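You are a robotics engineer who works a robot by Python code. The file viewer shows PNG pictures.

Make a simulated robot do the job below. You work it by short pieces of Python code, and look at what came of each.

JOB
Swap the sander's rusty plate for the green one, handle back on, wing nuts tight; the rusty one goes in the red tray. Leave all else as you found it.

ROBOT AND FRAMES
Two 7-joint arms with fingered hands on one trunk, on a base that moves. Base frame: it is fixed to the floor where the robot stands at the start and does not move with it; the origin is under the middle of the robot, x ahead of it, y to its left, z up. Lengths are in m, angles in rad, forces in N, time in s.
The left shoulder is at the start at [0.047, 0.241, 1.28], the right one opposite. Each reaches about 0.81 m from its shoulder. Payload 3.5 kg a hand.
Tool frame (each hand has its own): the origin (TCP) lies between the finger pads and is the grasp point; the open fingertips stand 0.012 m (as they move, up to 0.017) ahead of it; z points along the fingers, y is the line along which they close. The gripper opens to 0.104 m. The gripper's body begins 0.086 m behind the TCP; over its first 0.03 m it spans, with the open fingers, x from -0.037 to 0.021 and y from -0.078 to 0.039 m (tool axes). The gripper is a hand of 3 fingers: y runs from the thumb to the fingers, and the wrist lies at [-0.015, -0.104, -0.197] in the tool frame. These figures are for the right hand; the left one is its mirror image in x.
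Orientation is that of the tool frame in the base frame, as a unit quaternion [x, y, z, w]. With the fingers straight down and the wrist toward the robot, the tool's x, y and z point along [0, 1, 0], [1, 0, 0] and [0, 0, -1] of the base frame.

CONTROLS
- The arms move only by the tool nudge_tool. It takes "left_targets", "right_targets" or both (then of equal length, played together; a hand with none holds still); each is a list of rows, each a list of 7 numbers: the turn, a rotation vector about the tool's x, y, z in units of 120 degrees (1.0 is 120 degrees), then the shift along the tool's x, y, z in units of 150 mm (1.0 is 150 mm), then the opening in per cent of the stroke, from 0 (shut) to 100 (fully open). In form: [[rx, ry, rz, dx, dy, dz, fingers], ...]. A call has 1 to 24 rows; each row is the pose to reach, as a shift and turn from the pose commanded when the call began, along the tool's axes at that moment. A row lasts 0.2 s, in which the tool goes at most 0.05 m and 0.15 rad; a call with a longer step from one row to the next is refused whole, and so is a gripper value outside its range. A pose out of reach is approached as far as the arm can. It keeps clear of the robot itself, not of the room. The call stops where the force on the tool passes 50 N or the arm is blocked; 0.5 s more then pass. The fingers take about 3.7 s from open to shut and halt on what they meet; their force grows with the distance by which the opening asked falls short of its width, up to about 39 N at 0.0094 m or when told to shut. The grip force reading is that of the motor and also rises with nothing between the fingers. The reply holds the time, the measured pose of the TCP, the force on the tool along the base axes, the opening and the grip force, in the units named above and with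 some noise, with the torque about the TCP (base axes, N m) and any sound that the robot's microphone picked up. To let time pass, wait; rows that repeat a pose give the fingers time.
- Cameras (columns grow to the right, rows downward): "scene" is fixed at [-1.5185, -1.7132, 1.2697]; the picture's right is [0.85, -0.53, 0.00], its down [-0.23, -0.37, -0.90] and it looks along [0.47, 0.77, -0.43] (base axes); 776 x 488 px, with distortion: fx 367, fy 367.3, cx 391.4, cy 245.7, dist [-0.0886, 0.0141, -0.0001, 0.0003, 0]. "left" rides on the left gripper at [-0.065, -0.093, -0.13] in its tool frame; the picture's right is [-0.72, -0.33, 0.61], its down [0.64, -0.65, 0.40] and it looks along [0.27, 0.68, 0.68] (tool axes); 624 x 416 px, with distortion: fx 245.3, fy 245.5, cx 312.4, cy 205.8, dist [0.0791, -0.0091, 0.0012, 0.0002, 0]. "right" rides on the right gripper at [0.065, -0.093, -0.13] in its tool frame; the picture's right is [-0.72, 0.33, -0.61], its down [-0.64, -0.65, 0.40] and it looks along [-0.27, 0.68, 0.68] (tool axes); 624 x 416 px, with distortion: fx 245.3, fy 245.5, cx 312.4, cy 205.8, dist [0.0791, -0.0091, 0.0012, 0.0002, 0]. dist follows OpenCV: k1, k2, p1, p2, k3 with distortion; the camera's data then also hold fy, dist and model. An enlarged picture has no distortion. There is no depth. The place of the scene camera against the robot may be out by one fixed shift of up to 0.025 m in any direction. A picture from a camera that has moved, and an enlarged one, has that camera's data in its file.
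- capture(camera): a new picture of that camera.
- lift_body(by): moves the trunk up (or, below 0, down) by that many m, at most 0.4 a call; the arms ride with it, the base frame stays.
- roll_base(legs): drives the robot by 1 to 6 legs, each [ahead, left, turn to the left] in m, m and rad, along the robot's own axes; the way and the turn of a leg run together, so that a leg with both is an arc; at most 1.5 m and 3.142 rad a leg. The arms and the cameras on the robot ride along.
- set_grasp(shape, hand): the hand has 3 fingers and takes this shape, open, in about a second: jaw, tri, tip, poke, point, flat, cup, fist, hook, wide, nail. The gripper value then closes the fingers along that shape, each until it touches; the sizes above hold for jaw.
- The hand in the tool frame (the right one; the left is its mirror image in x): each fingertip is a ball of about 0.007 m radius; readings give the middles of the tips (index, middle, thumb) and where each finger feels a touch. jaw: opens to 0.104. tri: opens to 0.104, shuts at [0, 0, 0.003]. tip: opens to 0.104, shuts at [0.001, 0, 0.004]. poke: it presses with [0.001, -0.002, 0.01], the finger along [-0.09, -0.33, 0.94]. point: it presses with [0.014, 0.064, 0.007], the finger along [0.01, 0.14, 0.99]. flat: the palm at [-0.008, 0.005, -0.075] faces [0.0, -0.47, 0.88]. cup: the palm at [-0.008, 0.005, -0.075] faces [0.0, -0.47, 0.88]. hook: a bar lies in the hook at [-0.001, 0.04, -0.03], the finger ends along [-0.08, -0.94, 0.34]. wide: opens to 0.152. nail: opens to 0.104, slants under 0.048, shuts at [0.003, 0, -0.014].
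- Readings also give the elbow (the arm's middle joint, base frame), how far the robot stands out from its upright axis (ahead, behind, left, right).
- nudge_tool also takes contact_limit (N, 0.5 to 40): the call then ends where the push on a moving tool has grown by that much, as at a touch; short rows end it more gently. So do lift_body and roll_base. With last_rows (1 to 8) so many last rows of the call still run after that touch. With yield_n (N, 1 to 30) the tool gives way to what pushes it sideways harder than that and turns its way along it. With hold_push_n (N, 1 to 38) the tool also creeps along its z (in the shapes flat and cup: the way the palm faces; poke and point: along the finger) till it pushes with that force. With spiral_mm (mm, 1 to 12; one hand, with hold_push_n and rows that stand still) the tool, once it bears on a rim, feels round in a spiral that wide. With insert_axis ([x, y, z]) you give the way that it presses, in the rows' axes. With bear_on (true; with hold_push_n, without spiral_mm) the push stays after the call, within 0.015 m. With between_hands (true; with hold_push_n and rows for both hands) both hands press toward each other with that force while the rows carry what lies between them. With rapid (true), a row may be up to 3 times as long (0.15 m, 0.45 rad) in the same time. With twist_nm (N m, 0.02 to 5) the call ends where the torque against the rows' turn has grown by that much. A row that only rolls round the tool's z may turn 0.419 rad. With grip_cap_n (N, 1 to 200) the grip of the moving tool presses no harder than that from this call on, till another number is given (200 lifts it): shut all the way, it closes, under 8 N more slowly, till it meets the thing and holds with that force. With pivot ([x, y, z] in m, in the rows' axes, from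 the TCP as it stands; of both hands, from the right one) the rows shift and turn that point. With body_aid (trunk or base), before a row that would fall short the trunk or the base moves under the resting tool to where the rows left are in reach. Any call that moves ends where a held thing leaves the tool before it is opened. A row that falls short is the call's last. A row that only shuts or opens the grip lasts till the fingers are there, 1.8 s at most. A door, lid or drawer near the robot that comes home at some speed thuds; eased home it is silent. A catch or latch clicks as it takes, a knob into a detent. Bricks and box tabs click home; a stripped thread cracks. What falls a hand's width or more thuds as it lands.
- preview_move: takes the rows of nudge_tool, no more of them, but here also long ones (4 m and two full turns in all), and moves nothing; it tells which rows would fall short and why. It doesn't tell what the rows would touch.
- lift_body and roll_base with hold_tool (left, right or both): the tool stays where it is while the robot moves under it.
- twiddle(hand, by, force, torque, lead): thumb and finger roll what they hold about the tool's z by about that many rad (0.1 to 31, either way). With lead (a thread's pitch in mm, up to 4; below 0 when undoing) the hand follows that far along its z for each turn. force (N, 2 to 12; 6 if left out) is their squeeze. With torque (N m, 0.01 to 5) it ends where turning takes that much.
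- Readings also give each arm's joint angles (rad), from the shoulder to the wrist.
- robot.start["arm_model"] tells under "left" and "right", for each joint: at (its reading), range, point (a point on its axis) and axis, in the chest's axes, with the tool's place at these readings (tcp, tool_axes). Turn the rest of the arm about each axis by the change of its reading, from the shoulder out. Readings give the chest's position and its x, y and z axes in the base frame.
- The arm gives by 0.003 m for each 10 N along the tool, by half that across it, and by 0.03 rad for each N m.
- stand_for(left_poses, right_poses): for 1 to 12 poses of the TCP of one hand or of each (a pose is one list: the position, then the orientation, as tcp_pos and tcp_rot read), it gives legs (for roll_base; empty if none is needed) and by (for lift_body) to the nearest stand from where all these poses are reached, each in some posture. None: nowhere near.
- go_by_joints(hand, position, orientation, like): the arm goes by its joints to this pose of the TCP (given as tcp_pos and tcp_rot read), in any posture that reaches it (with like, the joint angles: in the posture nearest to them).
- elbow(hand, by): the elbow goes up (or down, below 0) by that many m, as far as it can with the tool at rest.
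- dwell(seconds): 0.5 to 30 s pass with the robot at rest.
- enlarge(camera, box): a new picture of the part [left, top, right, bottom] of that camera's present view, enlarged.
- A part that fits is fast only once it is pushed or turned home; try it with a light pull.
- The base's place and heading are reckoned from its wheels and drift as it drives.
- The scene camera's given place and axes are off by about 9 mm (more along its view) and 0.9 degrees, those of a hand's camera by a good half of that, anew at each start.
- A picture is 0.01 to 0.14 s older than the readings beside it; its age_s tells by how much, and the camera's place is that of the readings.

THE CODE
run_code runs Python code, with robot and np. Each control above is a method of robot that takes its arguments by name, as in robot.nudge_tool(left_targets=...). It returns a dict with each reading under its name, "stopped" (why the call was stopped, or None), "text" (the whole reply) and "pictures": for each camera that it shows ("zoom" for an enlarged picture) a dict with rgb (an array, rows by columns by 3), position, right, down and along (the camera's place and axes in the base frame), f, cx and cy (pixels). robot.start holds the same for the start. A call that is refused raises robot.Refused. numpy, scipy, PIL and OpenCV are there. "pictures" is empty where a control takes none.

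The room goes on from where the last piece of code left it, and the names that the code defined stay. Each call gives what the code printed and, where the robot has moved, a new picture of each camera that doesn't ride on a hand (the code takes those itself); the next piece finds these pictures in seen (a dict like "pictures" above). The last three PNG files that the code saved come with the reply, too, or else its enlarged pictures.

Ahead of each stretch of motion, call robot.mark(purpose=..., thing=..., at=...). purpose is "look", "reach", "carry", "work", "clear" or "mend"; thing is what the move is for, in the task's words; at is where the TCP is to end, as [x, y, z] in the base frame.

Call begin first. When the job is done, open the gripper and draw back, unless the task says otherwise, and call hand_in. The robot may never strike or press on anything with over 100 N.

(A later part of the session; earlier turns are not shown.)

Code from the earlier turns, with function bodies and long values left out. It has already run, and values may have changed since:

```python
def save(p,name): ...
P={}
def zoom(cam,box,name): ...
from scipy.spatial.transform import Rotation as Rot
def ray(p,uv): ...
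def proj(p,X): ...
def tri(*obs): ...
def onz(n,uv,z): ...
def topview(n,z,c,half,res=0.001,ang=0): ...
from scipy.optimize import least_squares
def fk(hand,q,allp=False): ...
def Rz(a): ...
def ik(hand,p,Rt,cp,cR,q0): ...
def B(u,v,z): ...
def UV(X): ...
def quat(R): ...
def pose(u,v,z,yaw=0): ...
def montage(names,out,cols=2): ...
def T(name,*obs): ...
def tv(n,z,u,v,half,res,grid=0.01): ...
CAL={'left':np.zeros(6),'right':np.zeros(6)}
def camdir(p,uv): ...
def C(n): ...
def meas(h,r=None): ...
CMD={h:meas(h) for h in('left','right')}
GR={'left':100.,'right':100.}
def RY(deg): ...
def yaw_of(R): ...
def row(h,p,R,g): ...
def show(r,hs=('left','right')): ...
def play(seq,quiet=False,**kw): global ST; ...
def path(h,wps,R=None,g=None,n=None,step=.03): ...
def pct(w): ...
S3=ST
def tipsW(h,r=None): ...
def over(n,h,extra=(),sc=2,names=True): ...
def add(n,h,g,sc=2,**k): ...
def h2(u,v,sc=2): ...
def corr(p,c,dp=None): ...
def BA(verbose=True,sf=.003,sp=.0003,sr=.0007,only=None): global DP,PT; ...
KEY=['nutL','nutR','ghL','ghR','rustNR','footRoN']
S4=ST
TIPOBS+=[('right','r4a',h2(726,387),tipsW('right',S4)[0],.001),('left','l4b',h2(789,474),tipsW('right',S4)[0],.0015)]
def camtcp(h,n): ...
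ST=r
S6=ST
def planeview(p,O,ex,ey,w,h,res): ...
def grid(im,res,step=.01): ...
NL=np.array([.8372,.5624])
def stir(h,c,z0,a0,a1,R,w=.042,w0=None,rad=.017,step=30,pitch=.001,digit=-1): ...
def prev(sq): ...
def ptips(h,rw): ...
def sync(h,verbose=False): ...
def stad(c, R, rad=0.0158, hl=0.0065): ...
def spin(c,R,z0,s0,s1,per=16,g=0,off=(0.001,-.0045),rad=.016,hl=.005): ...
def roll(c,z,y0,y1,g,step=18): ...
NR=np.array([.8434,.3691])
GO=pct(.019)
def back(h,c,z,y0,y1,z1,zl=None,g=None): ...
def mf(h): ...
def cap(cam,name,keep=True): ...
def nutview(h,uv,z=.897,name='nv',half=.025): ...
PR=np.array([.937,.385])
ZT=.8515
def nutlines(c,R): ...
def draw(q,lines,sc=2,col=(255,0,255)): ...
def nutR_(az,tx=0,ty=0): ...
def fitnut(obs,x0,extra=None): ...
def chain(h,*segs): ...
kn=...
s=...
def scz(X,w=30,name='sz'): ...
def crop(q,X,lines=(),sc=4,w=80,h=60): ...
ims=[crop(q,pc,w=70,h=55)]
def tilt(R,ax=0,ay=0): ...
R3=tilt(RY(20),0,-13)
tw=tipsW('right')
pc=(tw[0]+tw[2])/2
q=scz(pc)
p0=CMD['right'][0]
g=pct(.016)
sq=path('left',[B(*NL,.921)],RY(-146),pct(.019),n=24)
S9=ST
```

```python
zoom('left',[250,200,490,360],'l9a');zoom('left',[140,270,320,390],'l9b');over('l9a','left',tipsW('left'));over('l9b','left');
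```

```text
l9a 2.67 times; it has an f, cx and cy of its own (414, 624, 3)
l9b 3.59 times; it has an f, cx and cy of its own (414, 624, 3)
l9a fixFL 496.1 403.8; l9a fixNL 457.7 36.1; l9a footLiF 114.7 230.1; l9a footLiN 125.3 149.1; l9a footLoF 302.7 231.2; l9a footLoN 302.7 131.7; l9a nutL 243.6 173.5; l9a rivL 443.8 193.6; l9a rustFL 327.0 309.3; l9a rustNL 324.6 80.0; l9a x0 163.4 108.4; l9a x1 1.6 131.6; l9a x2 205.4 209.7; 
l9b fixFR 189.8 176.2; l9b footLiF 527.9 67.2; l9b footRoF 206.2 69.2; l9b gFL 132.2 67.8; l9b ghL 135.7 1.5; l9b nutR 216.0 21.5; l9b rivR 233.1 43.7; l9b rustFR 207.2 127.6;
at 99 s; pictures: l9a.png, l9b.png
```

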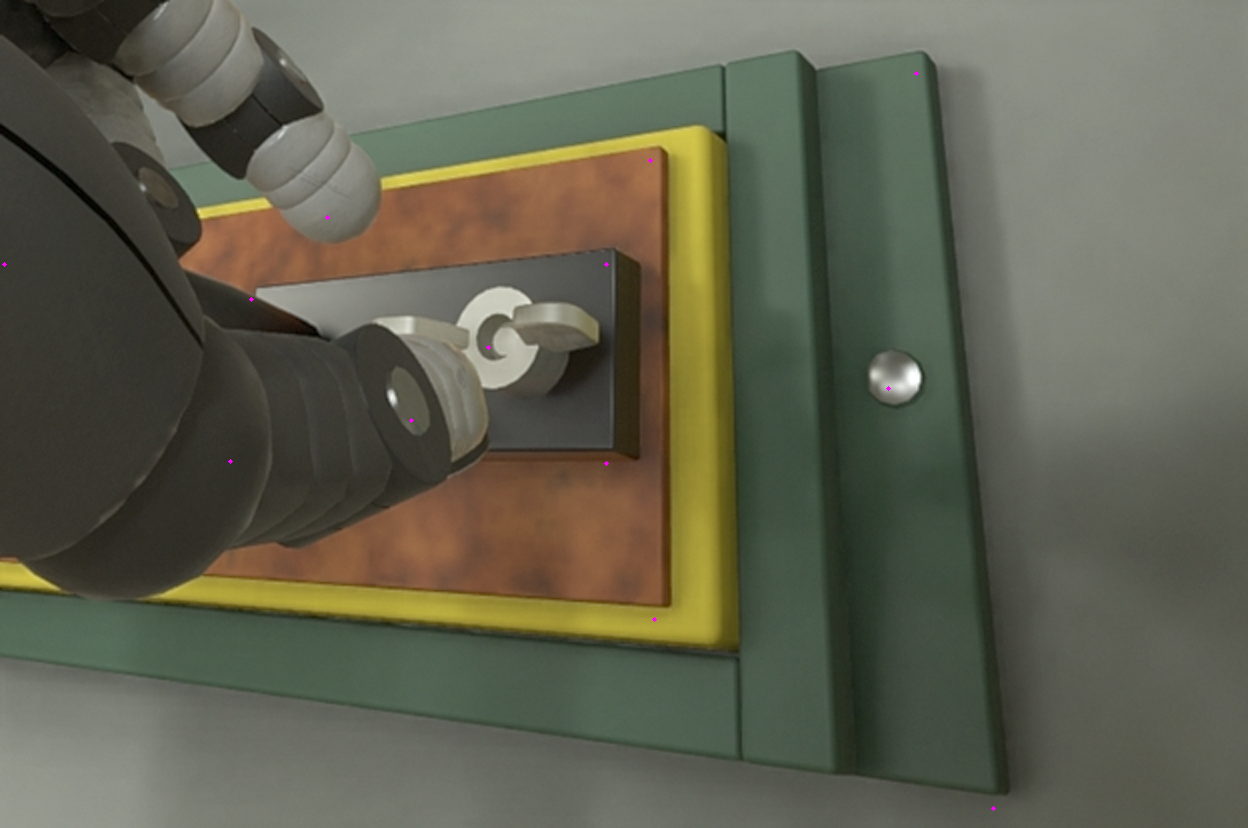

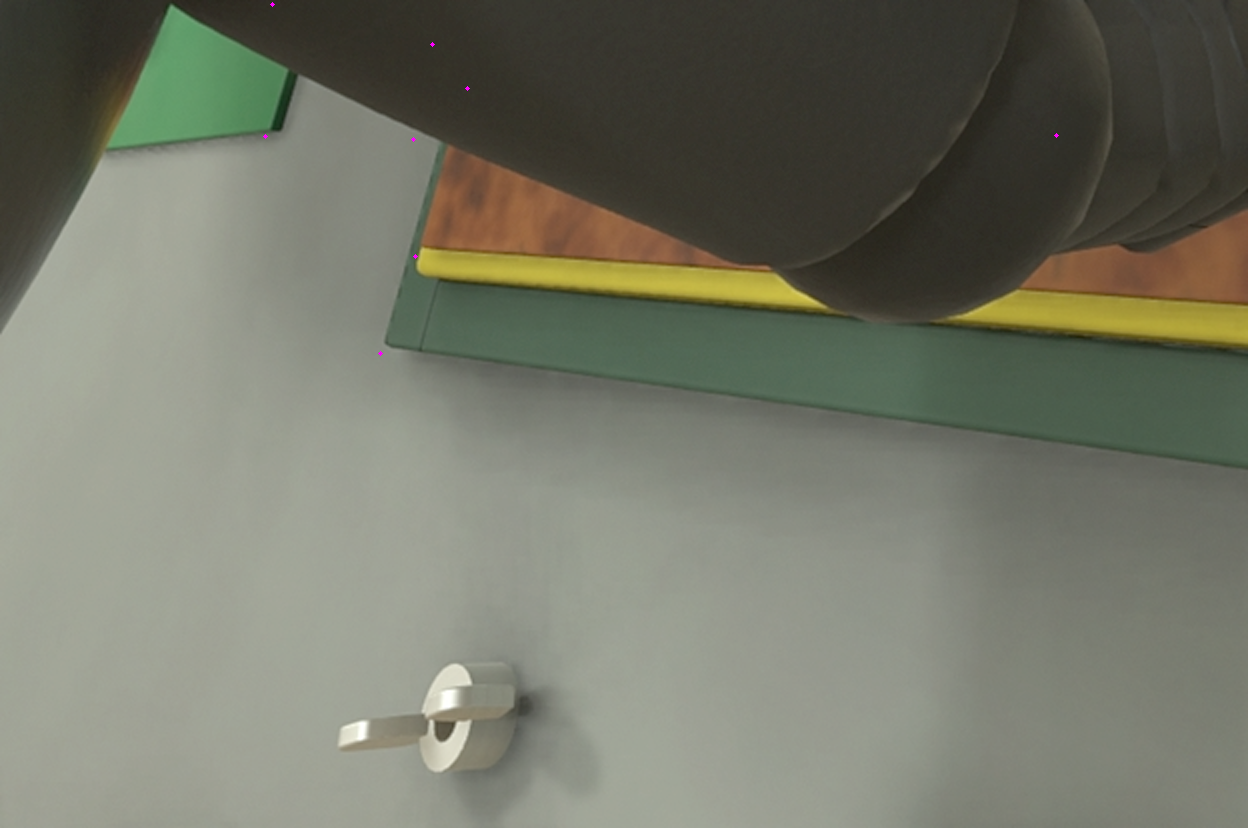

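```python
def tipc(h,n,r,i=0): p,R=camtcp(h,n);return p+R@np.array(r[h+'_fingertips'][i])
print(UV(camtcp('left','l9a')[0]),UV(camtcp('left','l7')[0]),UV(camtcp('left','l9')[0]),UV(camtcp('right','r7')[0]),UV(meas('right')[0]))
add('l9a','left','l9',fixFL=(1000,792),fixNL=(925,51),rivL=(894,378));add('l9b','left','l9',gFL=(271,129))
TIPOBS[:]=[('right','r3a',h2(864,158),tipc('right','r3a',S3),.001),('left','l3a',h2(247,130),tipc('left','l3a',S3),.001),('left','l3b',h2(968,205),tipc('right','r3a',S3),.0015),
('right','r4a',h2(726,387),tipc('right','r4a',S4),.001),('left','l4b',h2(789,474),tipc('right','r4a',S4),.0015),('right','r6a',h2(1065,416),tipc('right','r6a',S6),.001),('left','l9a',h2(329,190),tipc('left','l9a',S9),.001)]
BA(True,only=KEY,sp=.0007,sr=.001)
print(UV(onz(corr(P['l9a'],CAL['left']),h2(497,337),.8898)))
```

```text
[0.8368 0.5637 0.9203] [0.8368 0.5637 0.9203] [0.8368 0.5637 0.9203] [0.8658 0.3386 0.973 ] [0.8652 0.3378 0.9746]
lz0 {'nutL': 0.8, 'fixNL': 0.9, 'rustNL': 0.8, 'fixNR': 1.8, 'rivL': 1.9, 'rustNR': 0.2, 'footRiN': 0.2}
rz0 {'nutL': 1.3, 'nutR': 0.6, 'fixNR': 1.6, 'fixFR': 0.9, 'rustNL': 1.1, 'rustNR': 0.6, 'rustFR': 0.3, 'rivR': 0.5}
l1a {'knob': 0.7}
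l1b {'rivR': 0.1, 'fixNR': 0.6, 'fixFR': 0.1, 'rustNR': 0.6, 'rustFR': 0.5, 'footRoN': 0.1, 'nutR': 0.2, 'footRiN': 0.3}
l1c {'nutL': 0.4, 'footLiN': 0.5, 'footLiF': 0.4, 'footLoN': 0.3, 'rustFL': 0.6}
l1d {'gNL': 0.4, 'gFL': 0.4, 'ghL': 0.5}
r1a {'rivR': 0.3, 'fixNR': 0.7, 'fixFR': 0.3, 'rustNR': 0.1, 'rustFR': 0.5, 'footRoN': 0.2, 'footRoF': 0.1, 'nutR': 0.4}
r1b {'gNL': 0.1, 'gFL': 0.2, 'ghL': 0.1, 'ghR': 0.0, 'gNR': 0.0, 'gFR': 0.0}
l2 {'knob': 0.1}
r2 {'knob': 0.5}
l2a {'nutL': 0.3, 'rivL': 0.2, 'fixFL': 0.3, 'rustFL': 0.2, 'rustNL': 0.5, 'footLoF': 0.1, 'footLoN': 0.1, 'footLiN': 0.1}
r2a {'rivR': 0.1, 'fixFR': 0.3, 'rustFR': 0.4, 'footRoF': 0.2}
r2b {'gNL': 0.1, 'gFL': 0.2, 'ghL': 0.2}
r3a {'nutR': 0.2, 'rivR': 0.2, 'rustFR': 0.2, 'rustNR': 0.1, 'fixFR': 0.3, 'footRoN': 0.1, 'footRiN': 0.1, 'footRoF': 0.4, 'gFL': 0.4}
l3a {'nutL': 0.2, 'rivL': 0.2, 'rustFL': 0.3, 'rustNL': 0.1, 'fixFL': 0.1, 'footLoF': 0.2, 'footLoN': 0.2, 'footLiN': 0.4}
l3b {'nutR': 0.1, 'rustFR': 0.2, 'fixFR': 0.1, 'footRoF': 0.1}
l3 {'knob': 0.4}
r3 {'knob': 0.6}
r3b {'nutL': 0.2, 'rustFL': 0.2, 'fixFL': 0.1, 'footLoF': 0.1, 'footLiN': 0.1, 'footLiF': 0.5}
r3c {'gFL': 0.1, 'ghL': 0.2}
r4a {'nutR': 0.1, 'rustFR': 0.1, 'fixFR': 0.1, 'footRoF': 0.1}
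r4b {'fixFL': 0.2, 'rustFL': 0.2, 'footLoF': 0.0, 'footLiN': 0.1, 'footLiF': 0.2}
l4b {'nutR': 0.1, 'fixFR': 0.1, 'footRoF': 0.2}
r5a {'nutR': 0.1, 'footRoF': 0.2}
r6a {'rivR': 0.1, 'fixFR': 0.1, 'fixNR': 0.1}
r6b {'gFL': 0.2, 'gNL': 0.1, 'ghL': 0.1}
l9a {'fixFL': 0.1, 'fixNL': 0.1, 'rivL': 0.2}
l9b {'gFL': 0.1}
tip right r3a [-0.027  -0.4837  0.0578]
tip left l3a [ 0.7361  0.4272 -0.0397]
tip left l3b [-0.2319  0.1428  0.3013]
tip right r4a [-0.0134 -0.7548  0.0909]
tip left l4b [-0.8013  0.7912  1.0452]
tip right r6a [-0.9115  0.4648 -0.0742]
tip left l9a [ 1.1969  0.9177 -0.1146]
{'l0': array([-0.1, -0.5, -0. , -0.9,  0.5, -0.4]), 'l1': array([-0.1, -0.3,  0.2, -0.3, -0.3,  0.1]), 'l2': array([ 0.3,  0.4,  0.1,  0.3, -0.2,  0.2]), 'l3': array([ 0.3, -0.2,  0.2,  0.2, -0.3, -0.2]), 'l4': array([ 0.3, -0.1,  0. , -0. , -0.1,  0.1]), 'l9': array([ 0. , -0.2,  0.2, -0.2,  0.1,  0. ]), 'r0': array([ 0.1,  0.5,  0.2,  0.5, -0.2,  0.4]), 'r1': array([ 0.1,  0.3,  0.8,  0.4, -0.6, -0.1]), 'r2': array([ 0.1, -0.1,  0.3, -0.1,  0.3,  0.2]), 'r3': array([-0.2,  0.5, -0.8,  0.1,  0.2, -0.2]), 'r4': array([-0.1, -0.9, -0.7, -0.5,  0.4,  0. ]), 'r5': array([-0.4, -0.2,  0.1, -0.1,  0.1, -0.2]), 'r6': array([-0.2,  0.7,  0.2,  0.3,  0.2, -0.1])}
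cost 54.03206472164407 cal {'left': array([ 0.0007,  0.0026,  0.0081, -0.0032, -0.0078,  0.0009,  0.0012]), 'right': array([ 0.0024,  0.0003,  0.0057,  0.0052, -0.0012, -0.0033,  0.002 ])} sd {'left': array([0.0006, 0.0006, 0.001 , 0.0021, 0.0018, 0.0018, 0.0025]), 'right': array([0.0006, 0.0005, 0.0009, 0.0021, 0.0021, 0.0016, 0.0025])} [array([ 0.0104,  0.0026, -0.0116]), array([ 0.0039,  0.0009, -0.0025]), array([0., 0., 0.])]
footRoN [0.8298 0.3556 0.8809] [0.0004 0.0005 0.0007]
ghL [0.8257 0.2187 0.8532] [0.0006 0.0006 0.0007]
ghR [0.842  0.0264 0.8532] [0.0012 0.0012 0.0007]
nutL [0.8364 0.5632 0.8894] [0.0005 0.0004 0.0007]
nutR [0.8427 0.3698 0.8894] [0.0004 0.0004 0.0007]
rustNR [0.8121 0.3518 0.8727] [0.0004 0.0005 0.0007]
[0.8366 0.5641 0.8898]
at 99 s; pictures: none, as the robot has not moved
```

```python
NL=np.array([.837,.5628]);g1=pct(.0145)
play({'left':[(B(*NL,zz),RY(-146),GO) for zz in (.915,.907,.90,.8965,.8955)]},quiet=True,grip_cap_n=25)
robot.mark(purpose='work',thing='left wing nut',at=B(*NL,.8955).tolist())
play({'left':[(B(*NL,.8955),RY(a),g1) for a in (-144,-140,-136,-132,-129,-126,-123,-120)]},twist_nm=0.12)
montage([nutview('left',NL,.8898,'l7'),nutview('right',NL,.8898,'r7')],'m.png',1)
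```

```text
t 102.3 stopped None
left uvz [0.8369 0.5629 0.8959] yaw -120.0 zax [-0.002 -0.002 -1.   ] F [-1.   0.8  0.1] M [-0.   -0.01 -0.05] w 0.0128 g 0.0 [[0.0005, 0.0136, 0.0046], [0.0089, -0.0047, -0.0476], [0.0001, -0.0146, 0.0032]]
   > left_touch: [[0.0051, 0.011, 0.0043], -, [-0.0065, -0.0107, 0.0028]]
   > left joints allow a turn about the tool's z of: [2.269, -3.142]
at 102 s; pictures: scene, m.png
```

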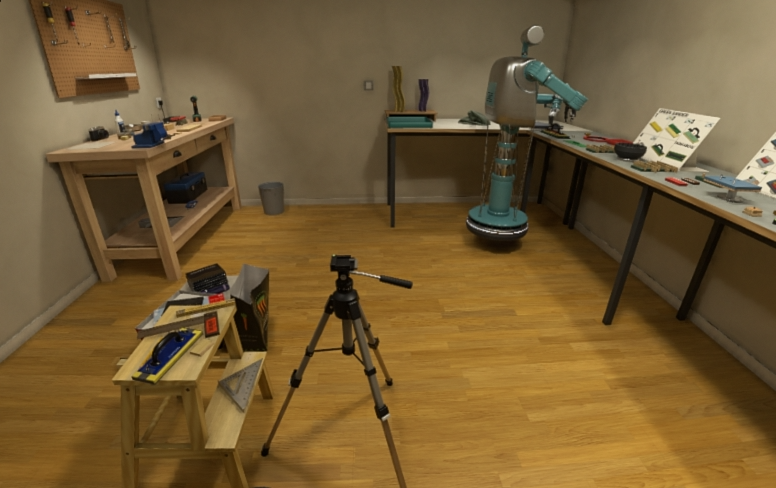

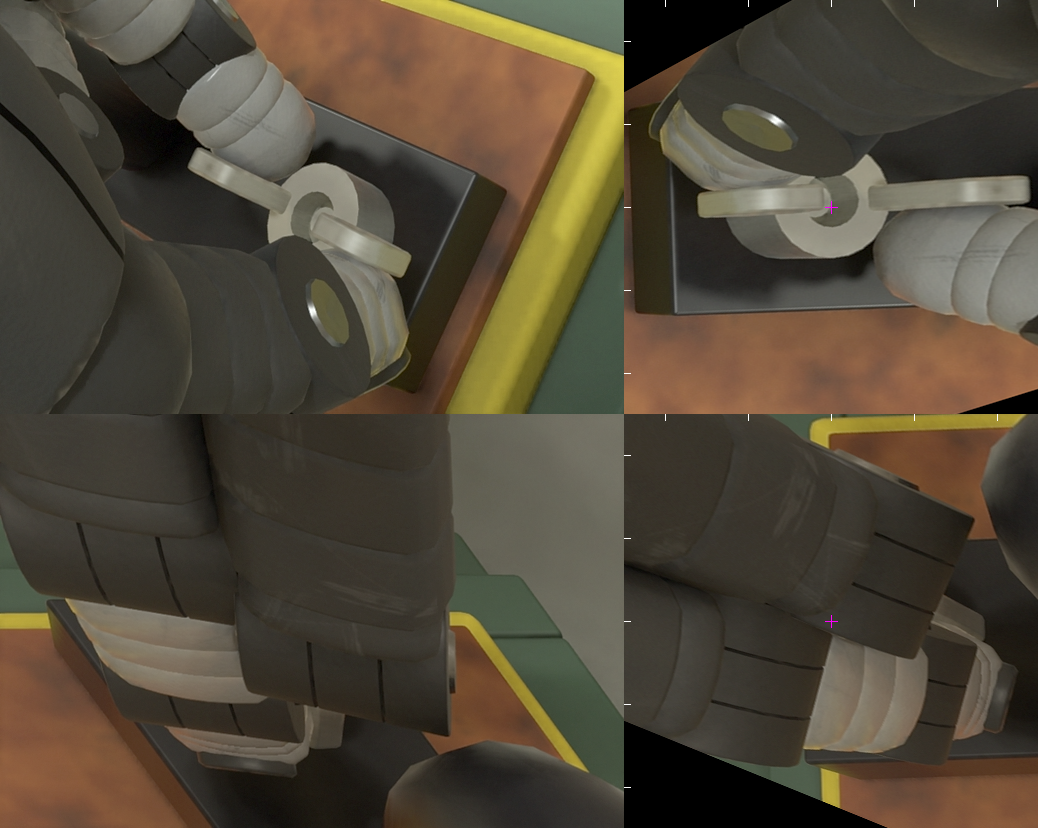

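```python
play({'left':roll(NL,.8955,-120,-4,g1,14)+[(B(*NL,zz),RY(a),g1) for zz,a in ((.898,-9),(.907,-10),(.918,-10),(.925,-10))]},quiet=True)
r=robot.set_grasp(shape='poke',hand='left');ST=r;show(r,['left'])
montage([nutview('left',NL,.8898,'l7'),nutview('right',NL,.8898,'r7',.04)],'m.png',1)
```

```text
t 107.0 stopped None
left uvz [0.8384 0.5619 0.9238] yaw -9.9 zax [ 0.0061 -0.0018 -1.    ] F [ 0.   0.4 -0.1] M [-0.01 -0.02 -0.02] w 0.0 g 0.0 [[-0.0008, 0.0037, 0.0038], [0.0084, -0.0033, -0.0437], [-0.0124, 0.0013, -0.0367]]
at 107 s; pictures: scene, m.png
```

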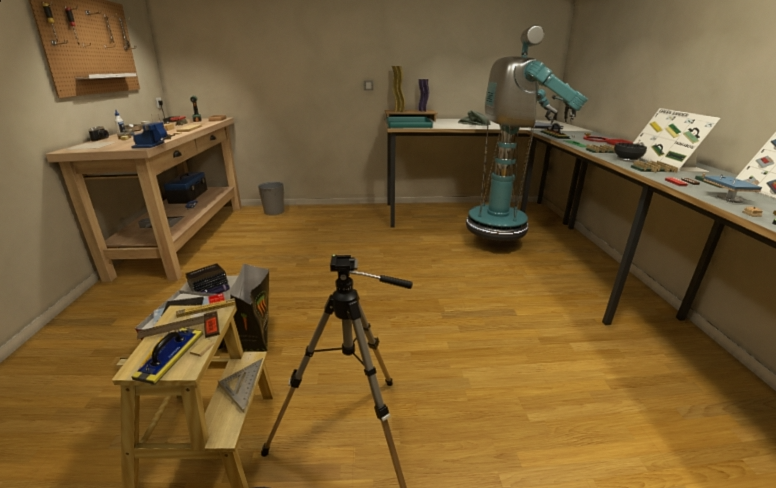

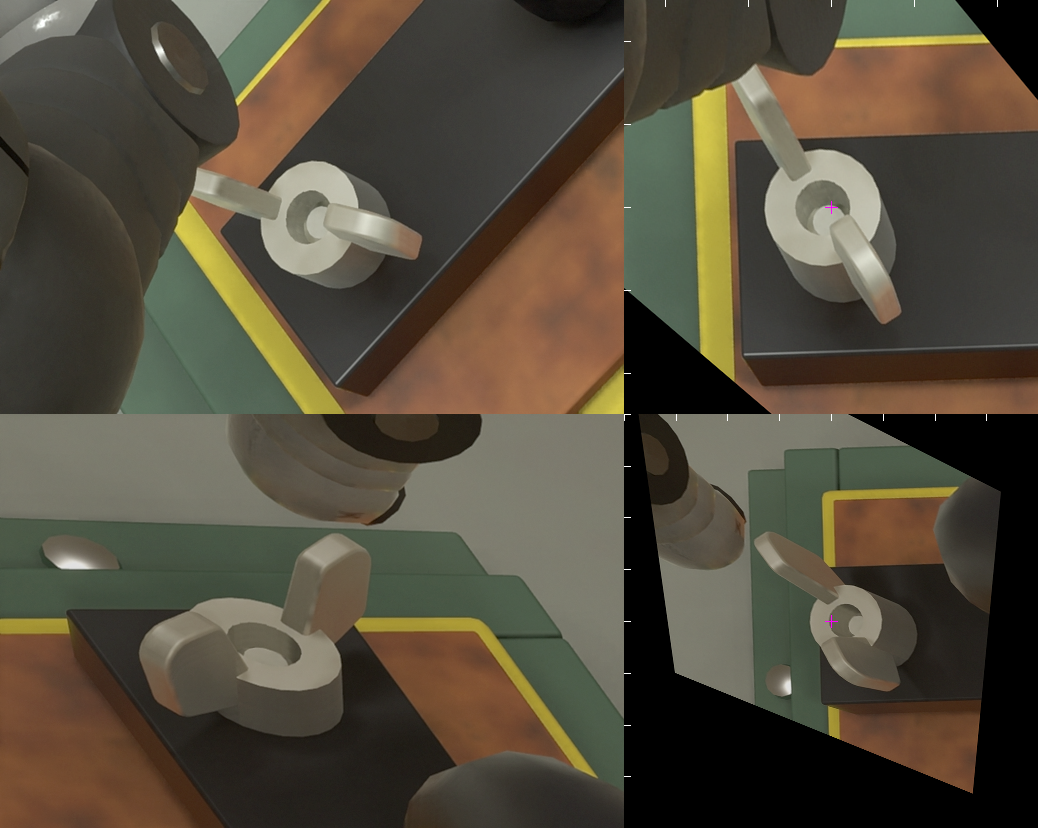

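```python
def circ(h,c,z0,a0,a1,R,tip,rad=.0158,step=30):
    n=int(np.ceil(abs(a1-a0)/step));A=a0+(a1-a0)*np.arange(1,n+1)/n
    return [(B(c[0]+rad*np.cos(np.radians(a)),c[1]+rad*np.sin(np.radians(a)),z0+.001*(a-a0)/360)-R@np.r_[tip[:2],0],R,GR[h]) for a in A]
def cpt(c,z,a,R,tip,rad=.0158): return B(c[0]+rad*np.cos(np.radians(a)),c[1]+rad*np.sin(np.radians(a)),z)-R@np.r_[tip[:2],0]
CMD['left']=sync('left',True)
NL=np.array([.8372,.5625]);RL=RY(-10);TP=np.array([-.0008,.0037]);GR['left']=100.
sq=chain('left',lambda:path('left',[cpt(NL,.918,-30,RL,TP),cpt(NL,.8978,-26,RL,TP)],RL,n=5),circ('left',NL,.8978,-26,354,RL,TP))
play({'left':sq})
montage([nutview('left',NL,.8908,'l7'),nutview('right',NL,.8908,'r7')],'m.png',1)
```

```text
sync left [1.0006 1.0001 0.9998] [0.8371 0.5626 0.925 ] [0.8384 0.5619 0.9238] [0.837  0.5628 0.925 ] -9.998090985675105 [-0.     -0.0005 -1.    ]
t 111.1 stopped None
left uvz [0.8481 0.56   0.8986] yaw -10.1 zax [-0.0011 -0.0016 -1.    ] F [-0.  -3.4 -0.2] M [ 0.   -0.02 -0.03] w 0.0 g 0.0 [[-0.0023, 0.0014, 0.003], [0.0088, -0.0047, -0.0467], [-0.0064, -0.0027, -0.0409]]
   > left_touch: [[0.0027, -0.0012, 0.0036], -, -]
   > left joints allow a turn about the tool's z of: [4.014, -1.222]
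at 111 s; pictures: scene, m.png
```

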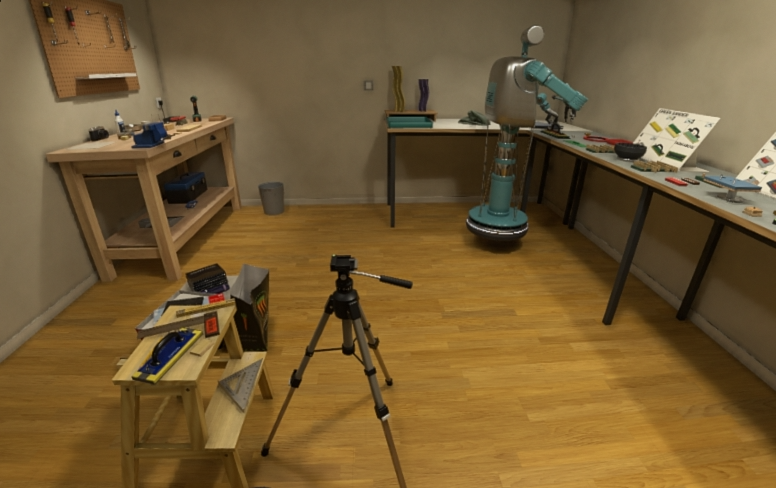

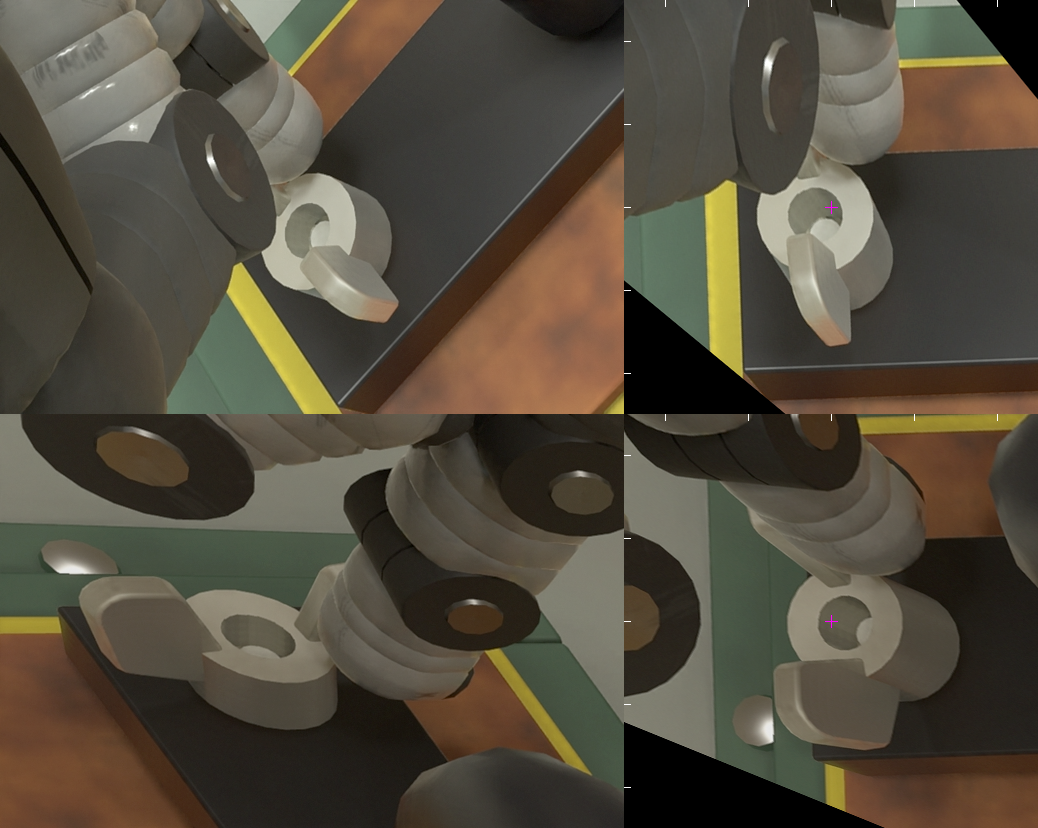

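```python
TP=np.array([-.0008,.002])
play({'left':circ('left',NL,.8988,354,1074,RL,TP)},quiet=True);a=nutview('right',NL,.8928,'r7')
if not ST['stopped']: play({'left':circ('left',NL,.9008,1074,1464,RL,TP)})
montage([a,nutview('left',NL,.8939,'l7'),nutview('right',NL,.8939,'r7')],'m.png',1)
```

```text
t 119.5 stopped None
left uvz [0.8503 0.5702 0.9021] yaw -9.9 zax [-0.0028 -0.0005 -1.    ] F [-1.  -0.1  0.3] M [ 0.02  0.02 -0.02] w 0.0 g 0.0 [[-0.0023, 0.0009, 0.0026], [0.0088, -0.0047, -0.0467], [-0.0061, -0.0029, -0.0411]]
   > left joints allow a turn about the tool's z of: [4.014, -1.396]
at 119 s; pictures: scene, m.png
```

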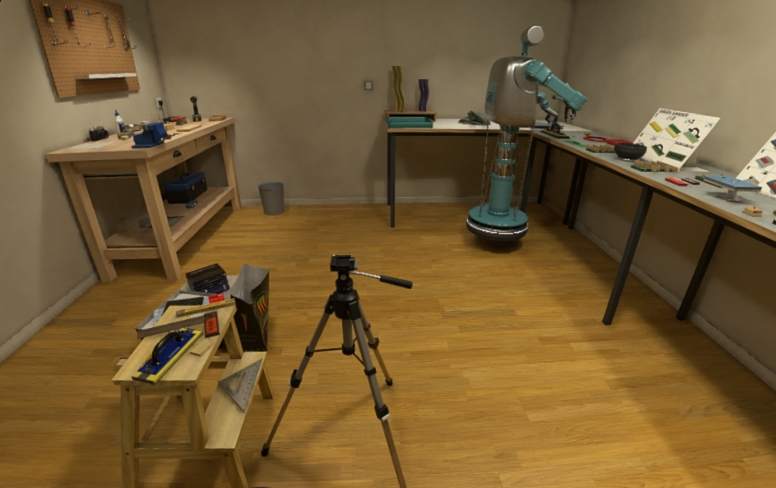

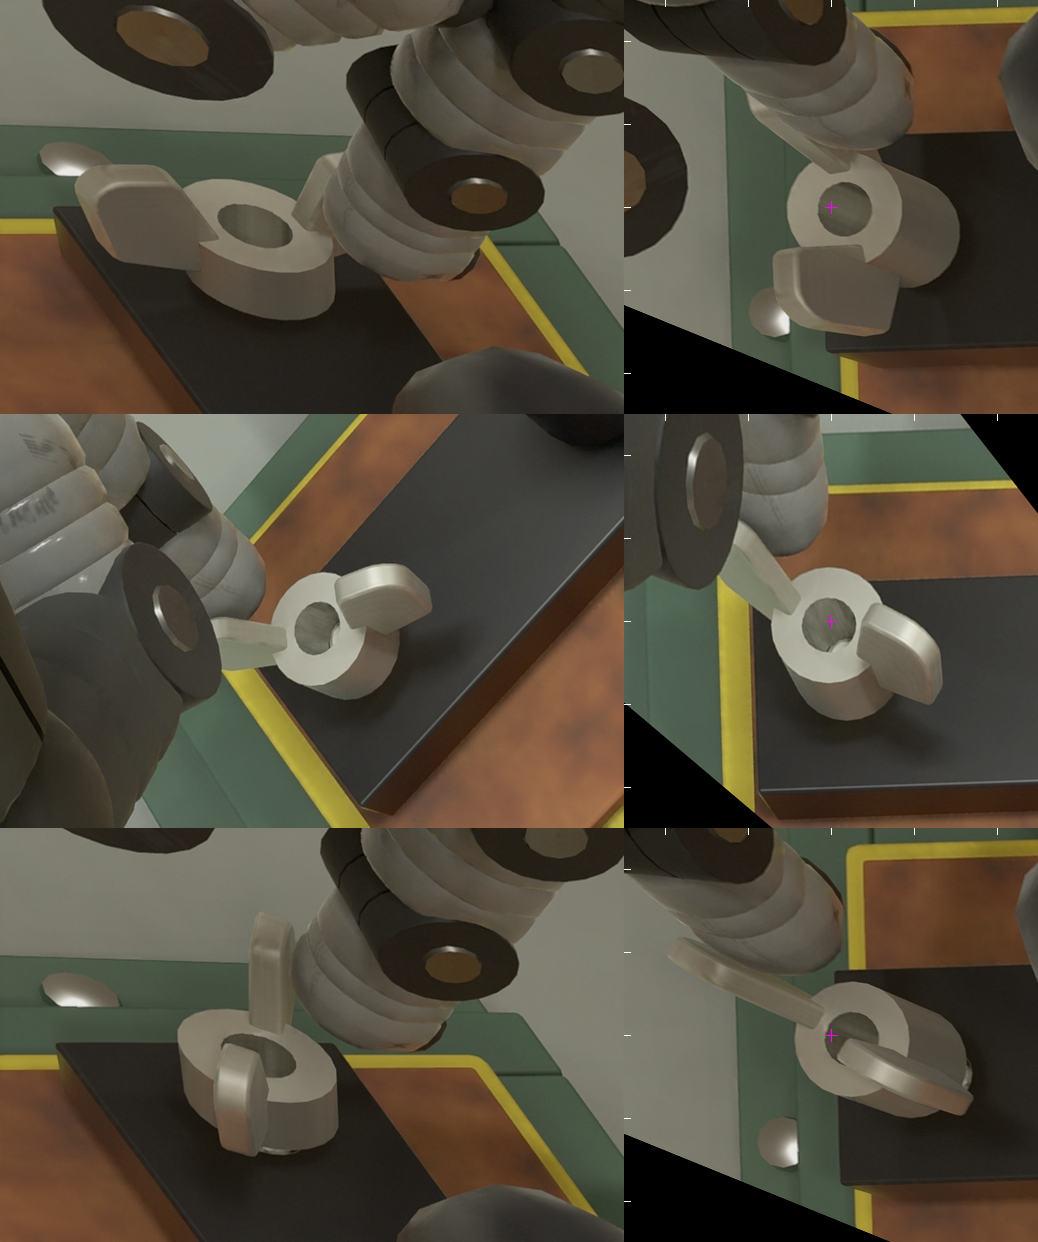

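```python
def wingpose(h,c,z,yaw,r=.0105,dy=0):
    R=RY(yaw);return B(*c,z)+R@np.array([r if h=='left' else -r,dy,0]),R
robot.mark(purpose='reach',thing='left wing nut',at=wingpose('left',NL,.901,-29)[0].tolist())
p0=CMD['left'][0]
play({'left':[(cpt(NL,.904,18,RL,TP,.0168),RL,100),(cpt(NL,.914,18,RL,TP,.0168),RY(-13),100),(cpt(NL,.924,25,RL,TP,.016),RY(-18),100),(cpt(NL,.928,35,RL,TP,.015),RY(-22),100)]},quiet=True)
r=robot.set_grasp(shape='tip',hand='left');ST=r
g=pct(.016);pw,Rw=wingpose('left',NL,.901,-29,dy=.0005)
play({'left':path('left',[pw+[0,0,.018],pw],Rw,g,n=16)})
def ov(h,n,c,R,hh=None):
    tw=[tipc(hh or h,(hh or h)[0]+'7',ST,i) for i in (0,2)];return draw(P[n+'c'],nutlines(c,R)+[tw],1)
a=nutview('left',NL,.8939,'l7');b=nutview('right',NL,.8939,'r7')
montage([np.hstack([ov('left','l7',B(*NL,.8938),nutR_(61)),a[:,624:]]),np.hstack([ov('right','r7',B(*NL,.8938),nutR_(61),'left'),b[:,624:]])],'m.png',1)
print(UV(pw),UV(camtcp('left','l7')[0]))
```

```text
t 125.2 stopped None
left uvz [0.8418 0.5711 0.9002] yaw -29.0 zax [ 0.0014  0.0043 -1.    ] F [0.2 0.1 1.1] M [ 0.03 -0.02 -0.02] w 0.0172 g 0.0 [[-0.0013, 0.0153, 0.0039], [0.0088, -0.0047, -0.0467], [-0.0003, -0.0159, 0.0032]]
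   > left joints allow a turn about the tool's z of: [3.84, -1.571]
[0.8427 0.5714 0.901 ] [0.8429 0.5718 0.9004]
at 125 s; pictures: scene, m.png
```

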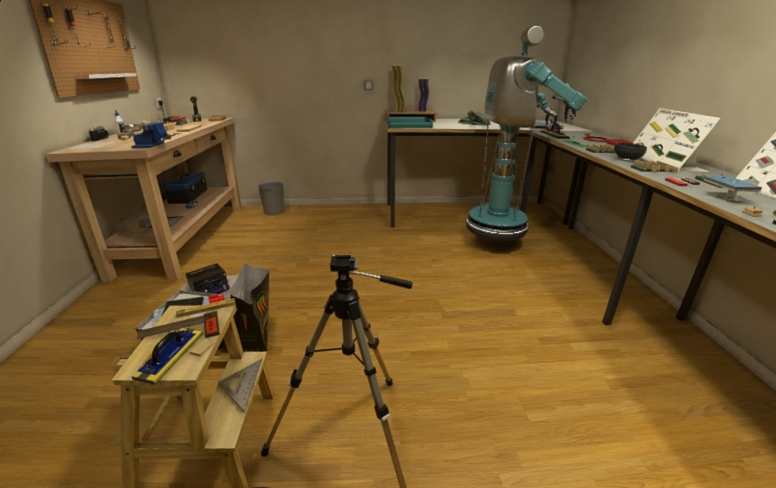

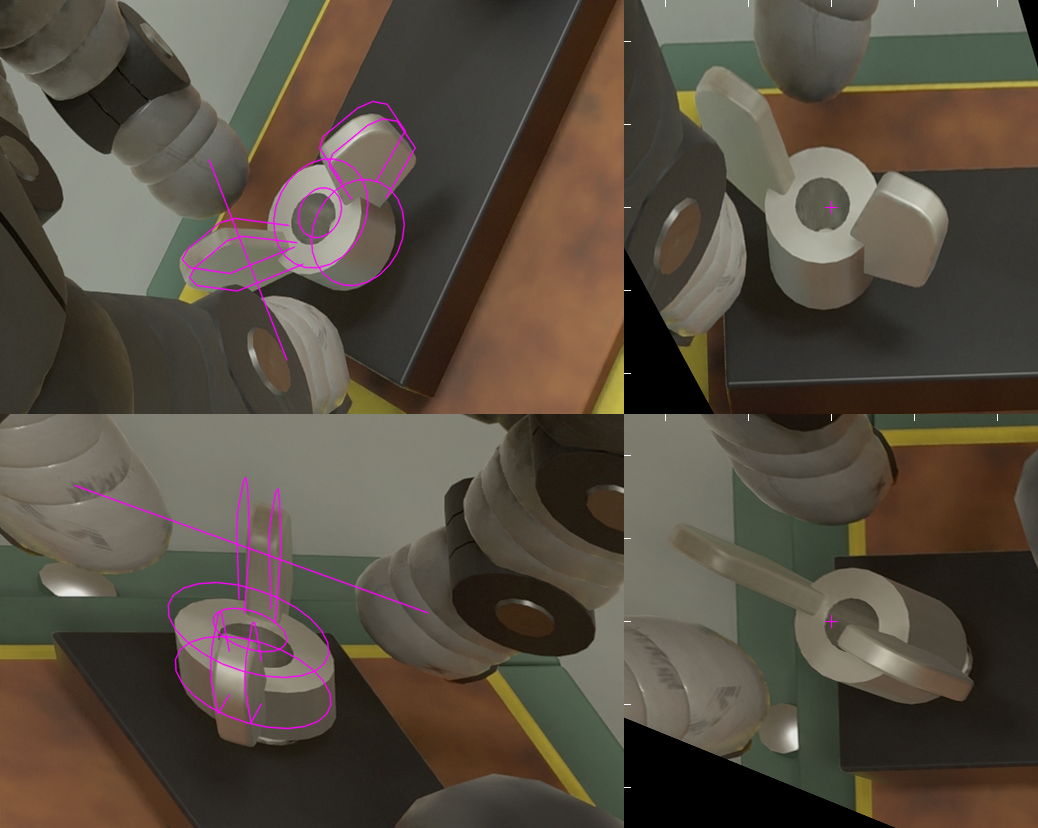

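```python
def wturn(h,c,z0,y0,y1,g=0,z1=None,r=.0105,dy=.0005,step=8.3):
    n=int(np.ceil(abs(y1-y0)/step));z1=z0+.001*(y1-y0)/360 if z1 is None else z1
    return [wingpose(h,c,z0+(z1-z0)*i/n,y0+(y1-y0)*i/n,r,dy)+(g,) for i in range(1,n+1)]
robot.mark(purpose='work',thing='left wing nut',at=wingpose('left',NL,.904,46)[0].tolist())
play({'left':[(pw,Rw,0)]*3},grip_cap_n=12)
sq=wturn('left',NL,.901,-29,46,z1=.902)+[wingpose('left',NL,.9042,46,dy=.0005)+(0,)]*3;prev({'left':sq});play({'left':sq})
montage([nutview('left',NL,.894,'l7'),nutview('right',NL,.894,'r7')],'m.png',1)
```

```text
t 126.8 stopped None
left uvz [0.842  0.5712 0.9002] yaw -29.0 zax [ 0.0014  0.0043 -1.    ] F [ 0.4 -0.3 -0.2] M [-0.03  0.01  0.  ] w 0.0 g 5.7 [[-0.0014, 0.0076, 0.0044], [0.0086, -0.0031, -0.0527], [0.0003, -0.0068, 0.0034]]
   > left_mean force: [0.07, -0.22, 0.01]
   > left_touch: [[-0.0008, 0.0031, 0.0037], -, [-0.0008, -0.0005, 0.003]]
   > right_mean force: [-0.07, 0.03, 0.02]
   > left joints allow a turn about the tool's z of: [3.84, -1.571]
every row is in reach
t 129.5 stopped None
left uvz [0.829  0.5701 0.9038] yaw 46.0 zax [ 0.0062  0.0013 -1.    ] F [ 0.4 -0.8 -0.6] M [ 0.01  0.   -0.02] w 0.0 g 5.6 [[-0.0007, 0.0062, 0.0043], [0.0095, -0.0017, -0.0579], [0.0003, -0.0068, 0.0034]]
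   > left_mean force: [0.25, 0.63, -0.6]
   > left_touch: [[-0.0012, 0.002, 0.0047], -, [-0.0006, -0.0017, 0.0033]]
   > right_mean force: [0.03, -0.25, -0.25]
   > left joints allow a turn about the tool's z of: [5.236, -0.349]
at 130 s; pictures: scene, m.png
```

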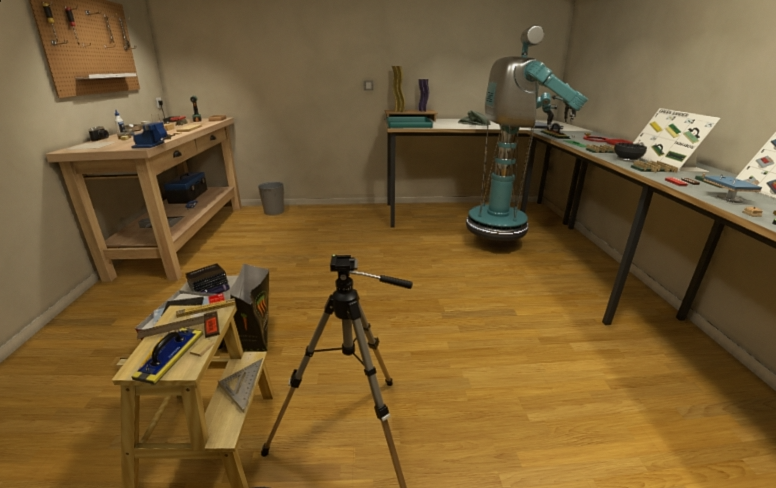

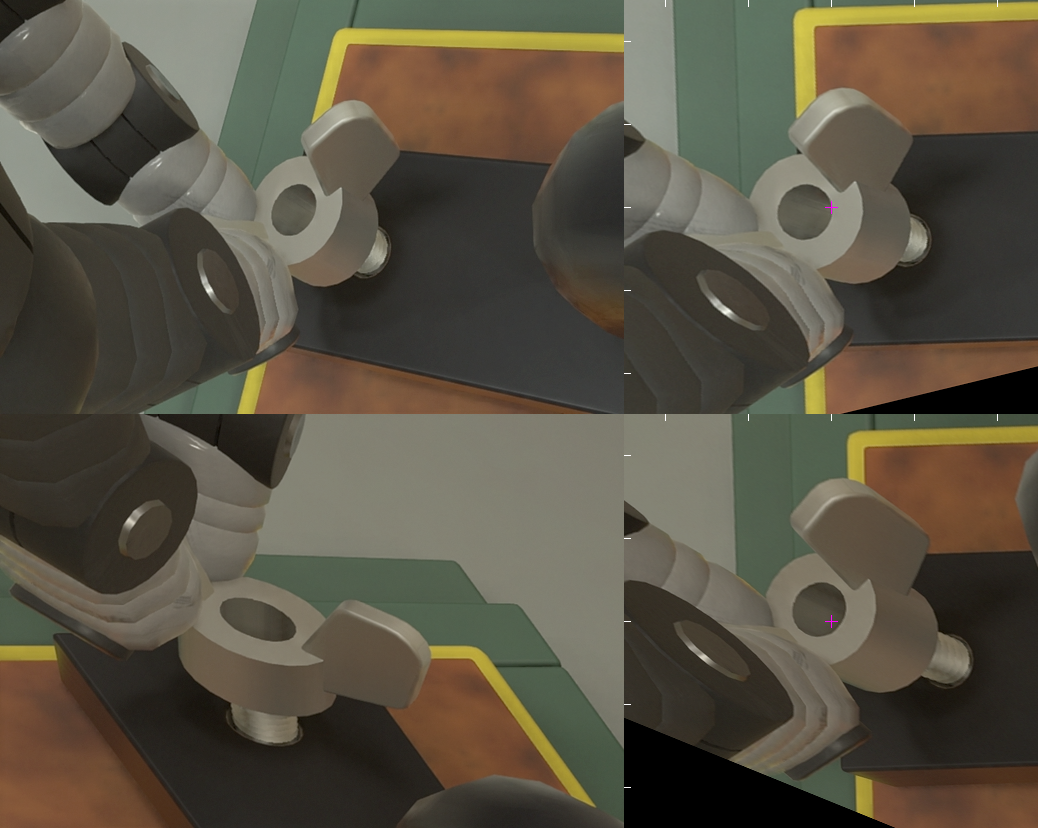

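```python
PL=np.array([.935,.565]);pw,Rw=wingpose('left',PL,ZT+.0155,0,dy=.0005)
robot.mark(purpose='carry',thing='left wing nut',at=pw.tolist())
p0=CMD['left'][0]
play({'left':path('left',[p0+[0,0,.009],p0+B(.03,0,.013),pw+B(-.015,0,.032),pw+[0,0,.008]],Rw,0,n=13)})
a=nutview('left',PL,ZT+.0165,'l7')
if not ST['stopped']:
    play({'left':[(pw+[0,0,dz],Rw,0) for dz in np.arange(.0065,-.005,-.001)]},contact_limit=1.2)
tw=tipsW('left');pc=(tw[0]+tw[2])/2;q=scz(pc)
montage([a,nutview('left',PL,ZT+.0085,'l7'),nutview('right',PL,ZT+.0085,'r7')],'m.png',1)
```

```text
t 132.6 stopped None
left uvz [0.936  0.5756 0.8745] yaw 0.0 zax [-0.0017  0.001  -1.    ] F [-0.8  0.1 -0.5] M [-0.   -0.04  0.03] w 0.0 g 5.5 [[-0.0007, 0.0062, 0.0043], [0.0095, -0.0017, -0.0579], [0.0003, -0.0068, 0.0034]]
   > left_touch: [[-0.0007, 0.0013, 0.0045], -, [-0.001, -0.0015, 0.0028]]
   > left joints allow a turn about the tool's z of: [3.491, -1.745]
t 135.4 stopped stopped in row 12 (left hand): the force on the tool changed by as much as was asked; the commanded pose now lies on the row's line, as far along as the tool got
left uvz [0.9356 0.5753 0.8633] yaw -0.2 zax [-0.0007  0.0027 -1.    ] F [-0.5  0.3  0.9] M [ 0.03 -0.01 -0.03] w 0.0001 g 5.7 [[-0.0007, 0.0062, 0.0043], [0.0095, -0.0017, -0.0579], [0.0, -0.0077, 0.0019]]
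   > left_touch: [[-0.0013, 0.0011, 0.0039], -, [-0.0009, -0.0022, 0.0028]]
   > left joints allow a turn about the tool's z of: [3.316, -2.967]
   > stopped in row 12 (left hand): the force on the tool changed by as much as was asked; the commanded pose now lies on the row's line, as far along as the tool got
at 135 s; pictures: scene, m.png
```

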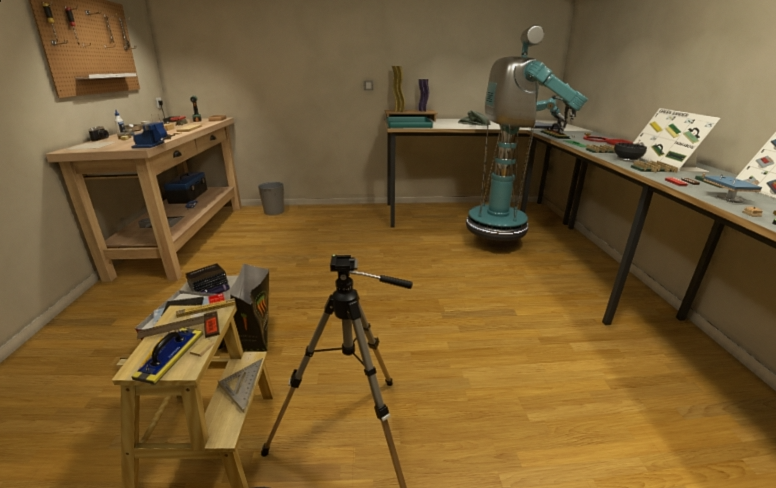

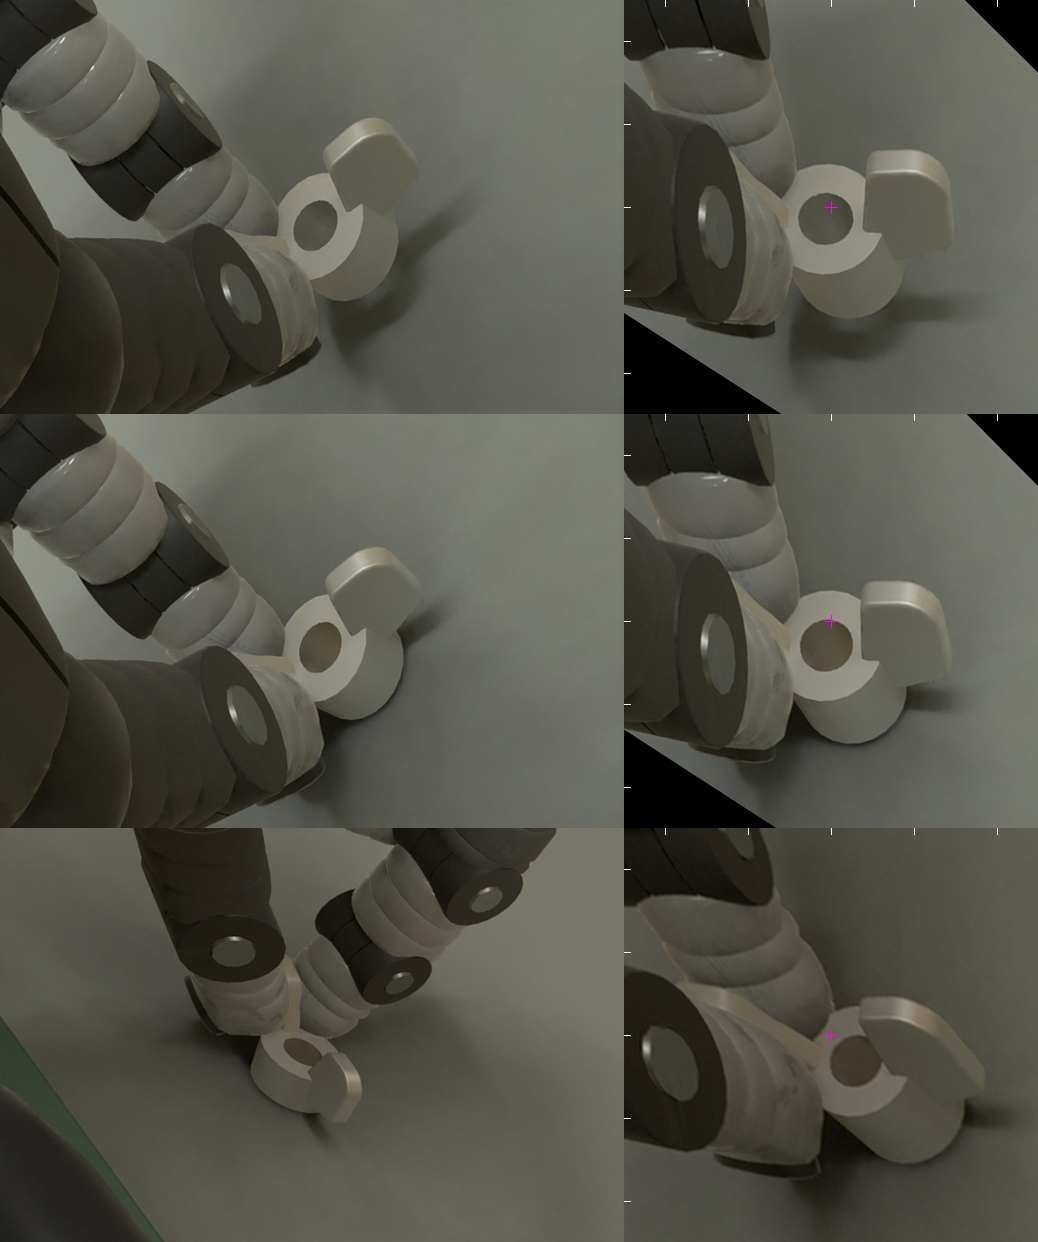

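```python
ZT=.850;CMD['left']=sync('left',True);p0,R0=CMD['left'];LN=(p0.copy(),R0.copy());g=pct(.03)
HC=(NL+NR)/2;YS=1.8
robot.mark(purpose='clear',thing='left wing nut',at=(p0+[0,0,.06]).tolist())
play({'left':chain('left',[(p0+[0,0,.0005],R0,g),(p0+[0,0,.003],R0,g)],lambda:path('left',[p0+[0,0,.025],B(.915,.555,.935)],RY(YS),g,n=5))},quiet=True)
robot.mark(purpose='reach',thing='handle',at=B(*HC,.9305).tolist())
r=robot.set_grasp(shape='jaw',hand='left');ST=r;g=pct(.045)
sq={'left':path('left',[B(.875,.505,.965),B(*HC,.958)],RY(YS),g,n=11),'right':path('right',[B(.865,.285,.975)],RY(20),n=11)};prev(sq);play(sq)
cap('left','l10');cap('right','r10');S10=ST
```

```text
sync left [1.0003 0.9999 0.9996] [0.9354 0.5755 0.865 ] [0.9356 0.5753 0.8633] [0.9356 0.5753 0.8633] -0.012380709117794387 [-0.0003  0.0007 -1.    ]
every row is in reach
t 142.2 stopped None
left uvz [0.8402 0.4652 0.9554] yaw 1.8 zax [ 0.0035 -0.0019 -1.    ] F [-0.7 -0.3 -0.2] M [ 0.01  0.03 -0.01] w 0.0446 g 0.0 [[-0.0054, 0.0293, 0.0033], [0.0112, 0.0291, 0.0036], [0.0004, -0.0297, 0.003]]
right uvz [0.8651 0.2848 0.9741] yaw 20.2 zax [ 0.0031 -0.0032 -1.    ] F [-0.1  0.4 -0.4] M [-0.01 -0.    0.01] w 0.0291 g 0.1 [[0.0002, 0.0225, 0.0045], [-0.009, -0.0036, -0.0467], [-0.0011, -0.0227, 0.0025]]
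   > left joints allow a turn about the tool's z of: [4.538, -0.349]
   > right joints allow a turn about the tool's z of: [0.698, -4.014]
at 142 s; pictures: scene, l10.png, r10.png
```

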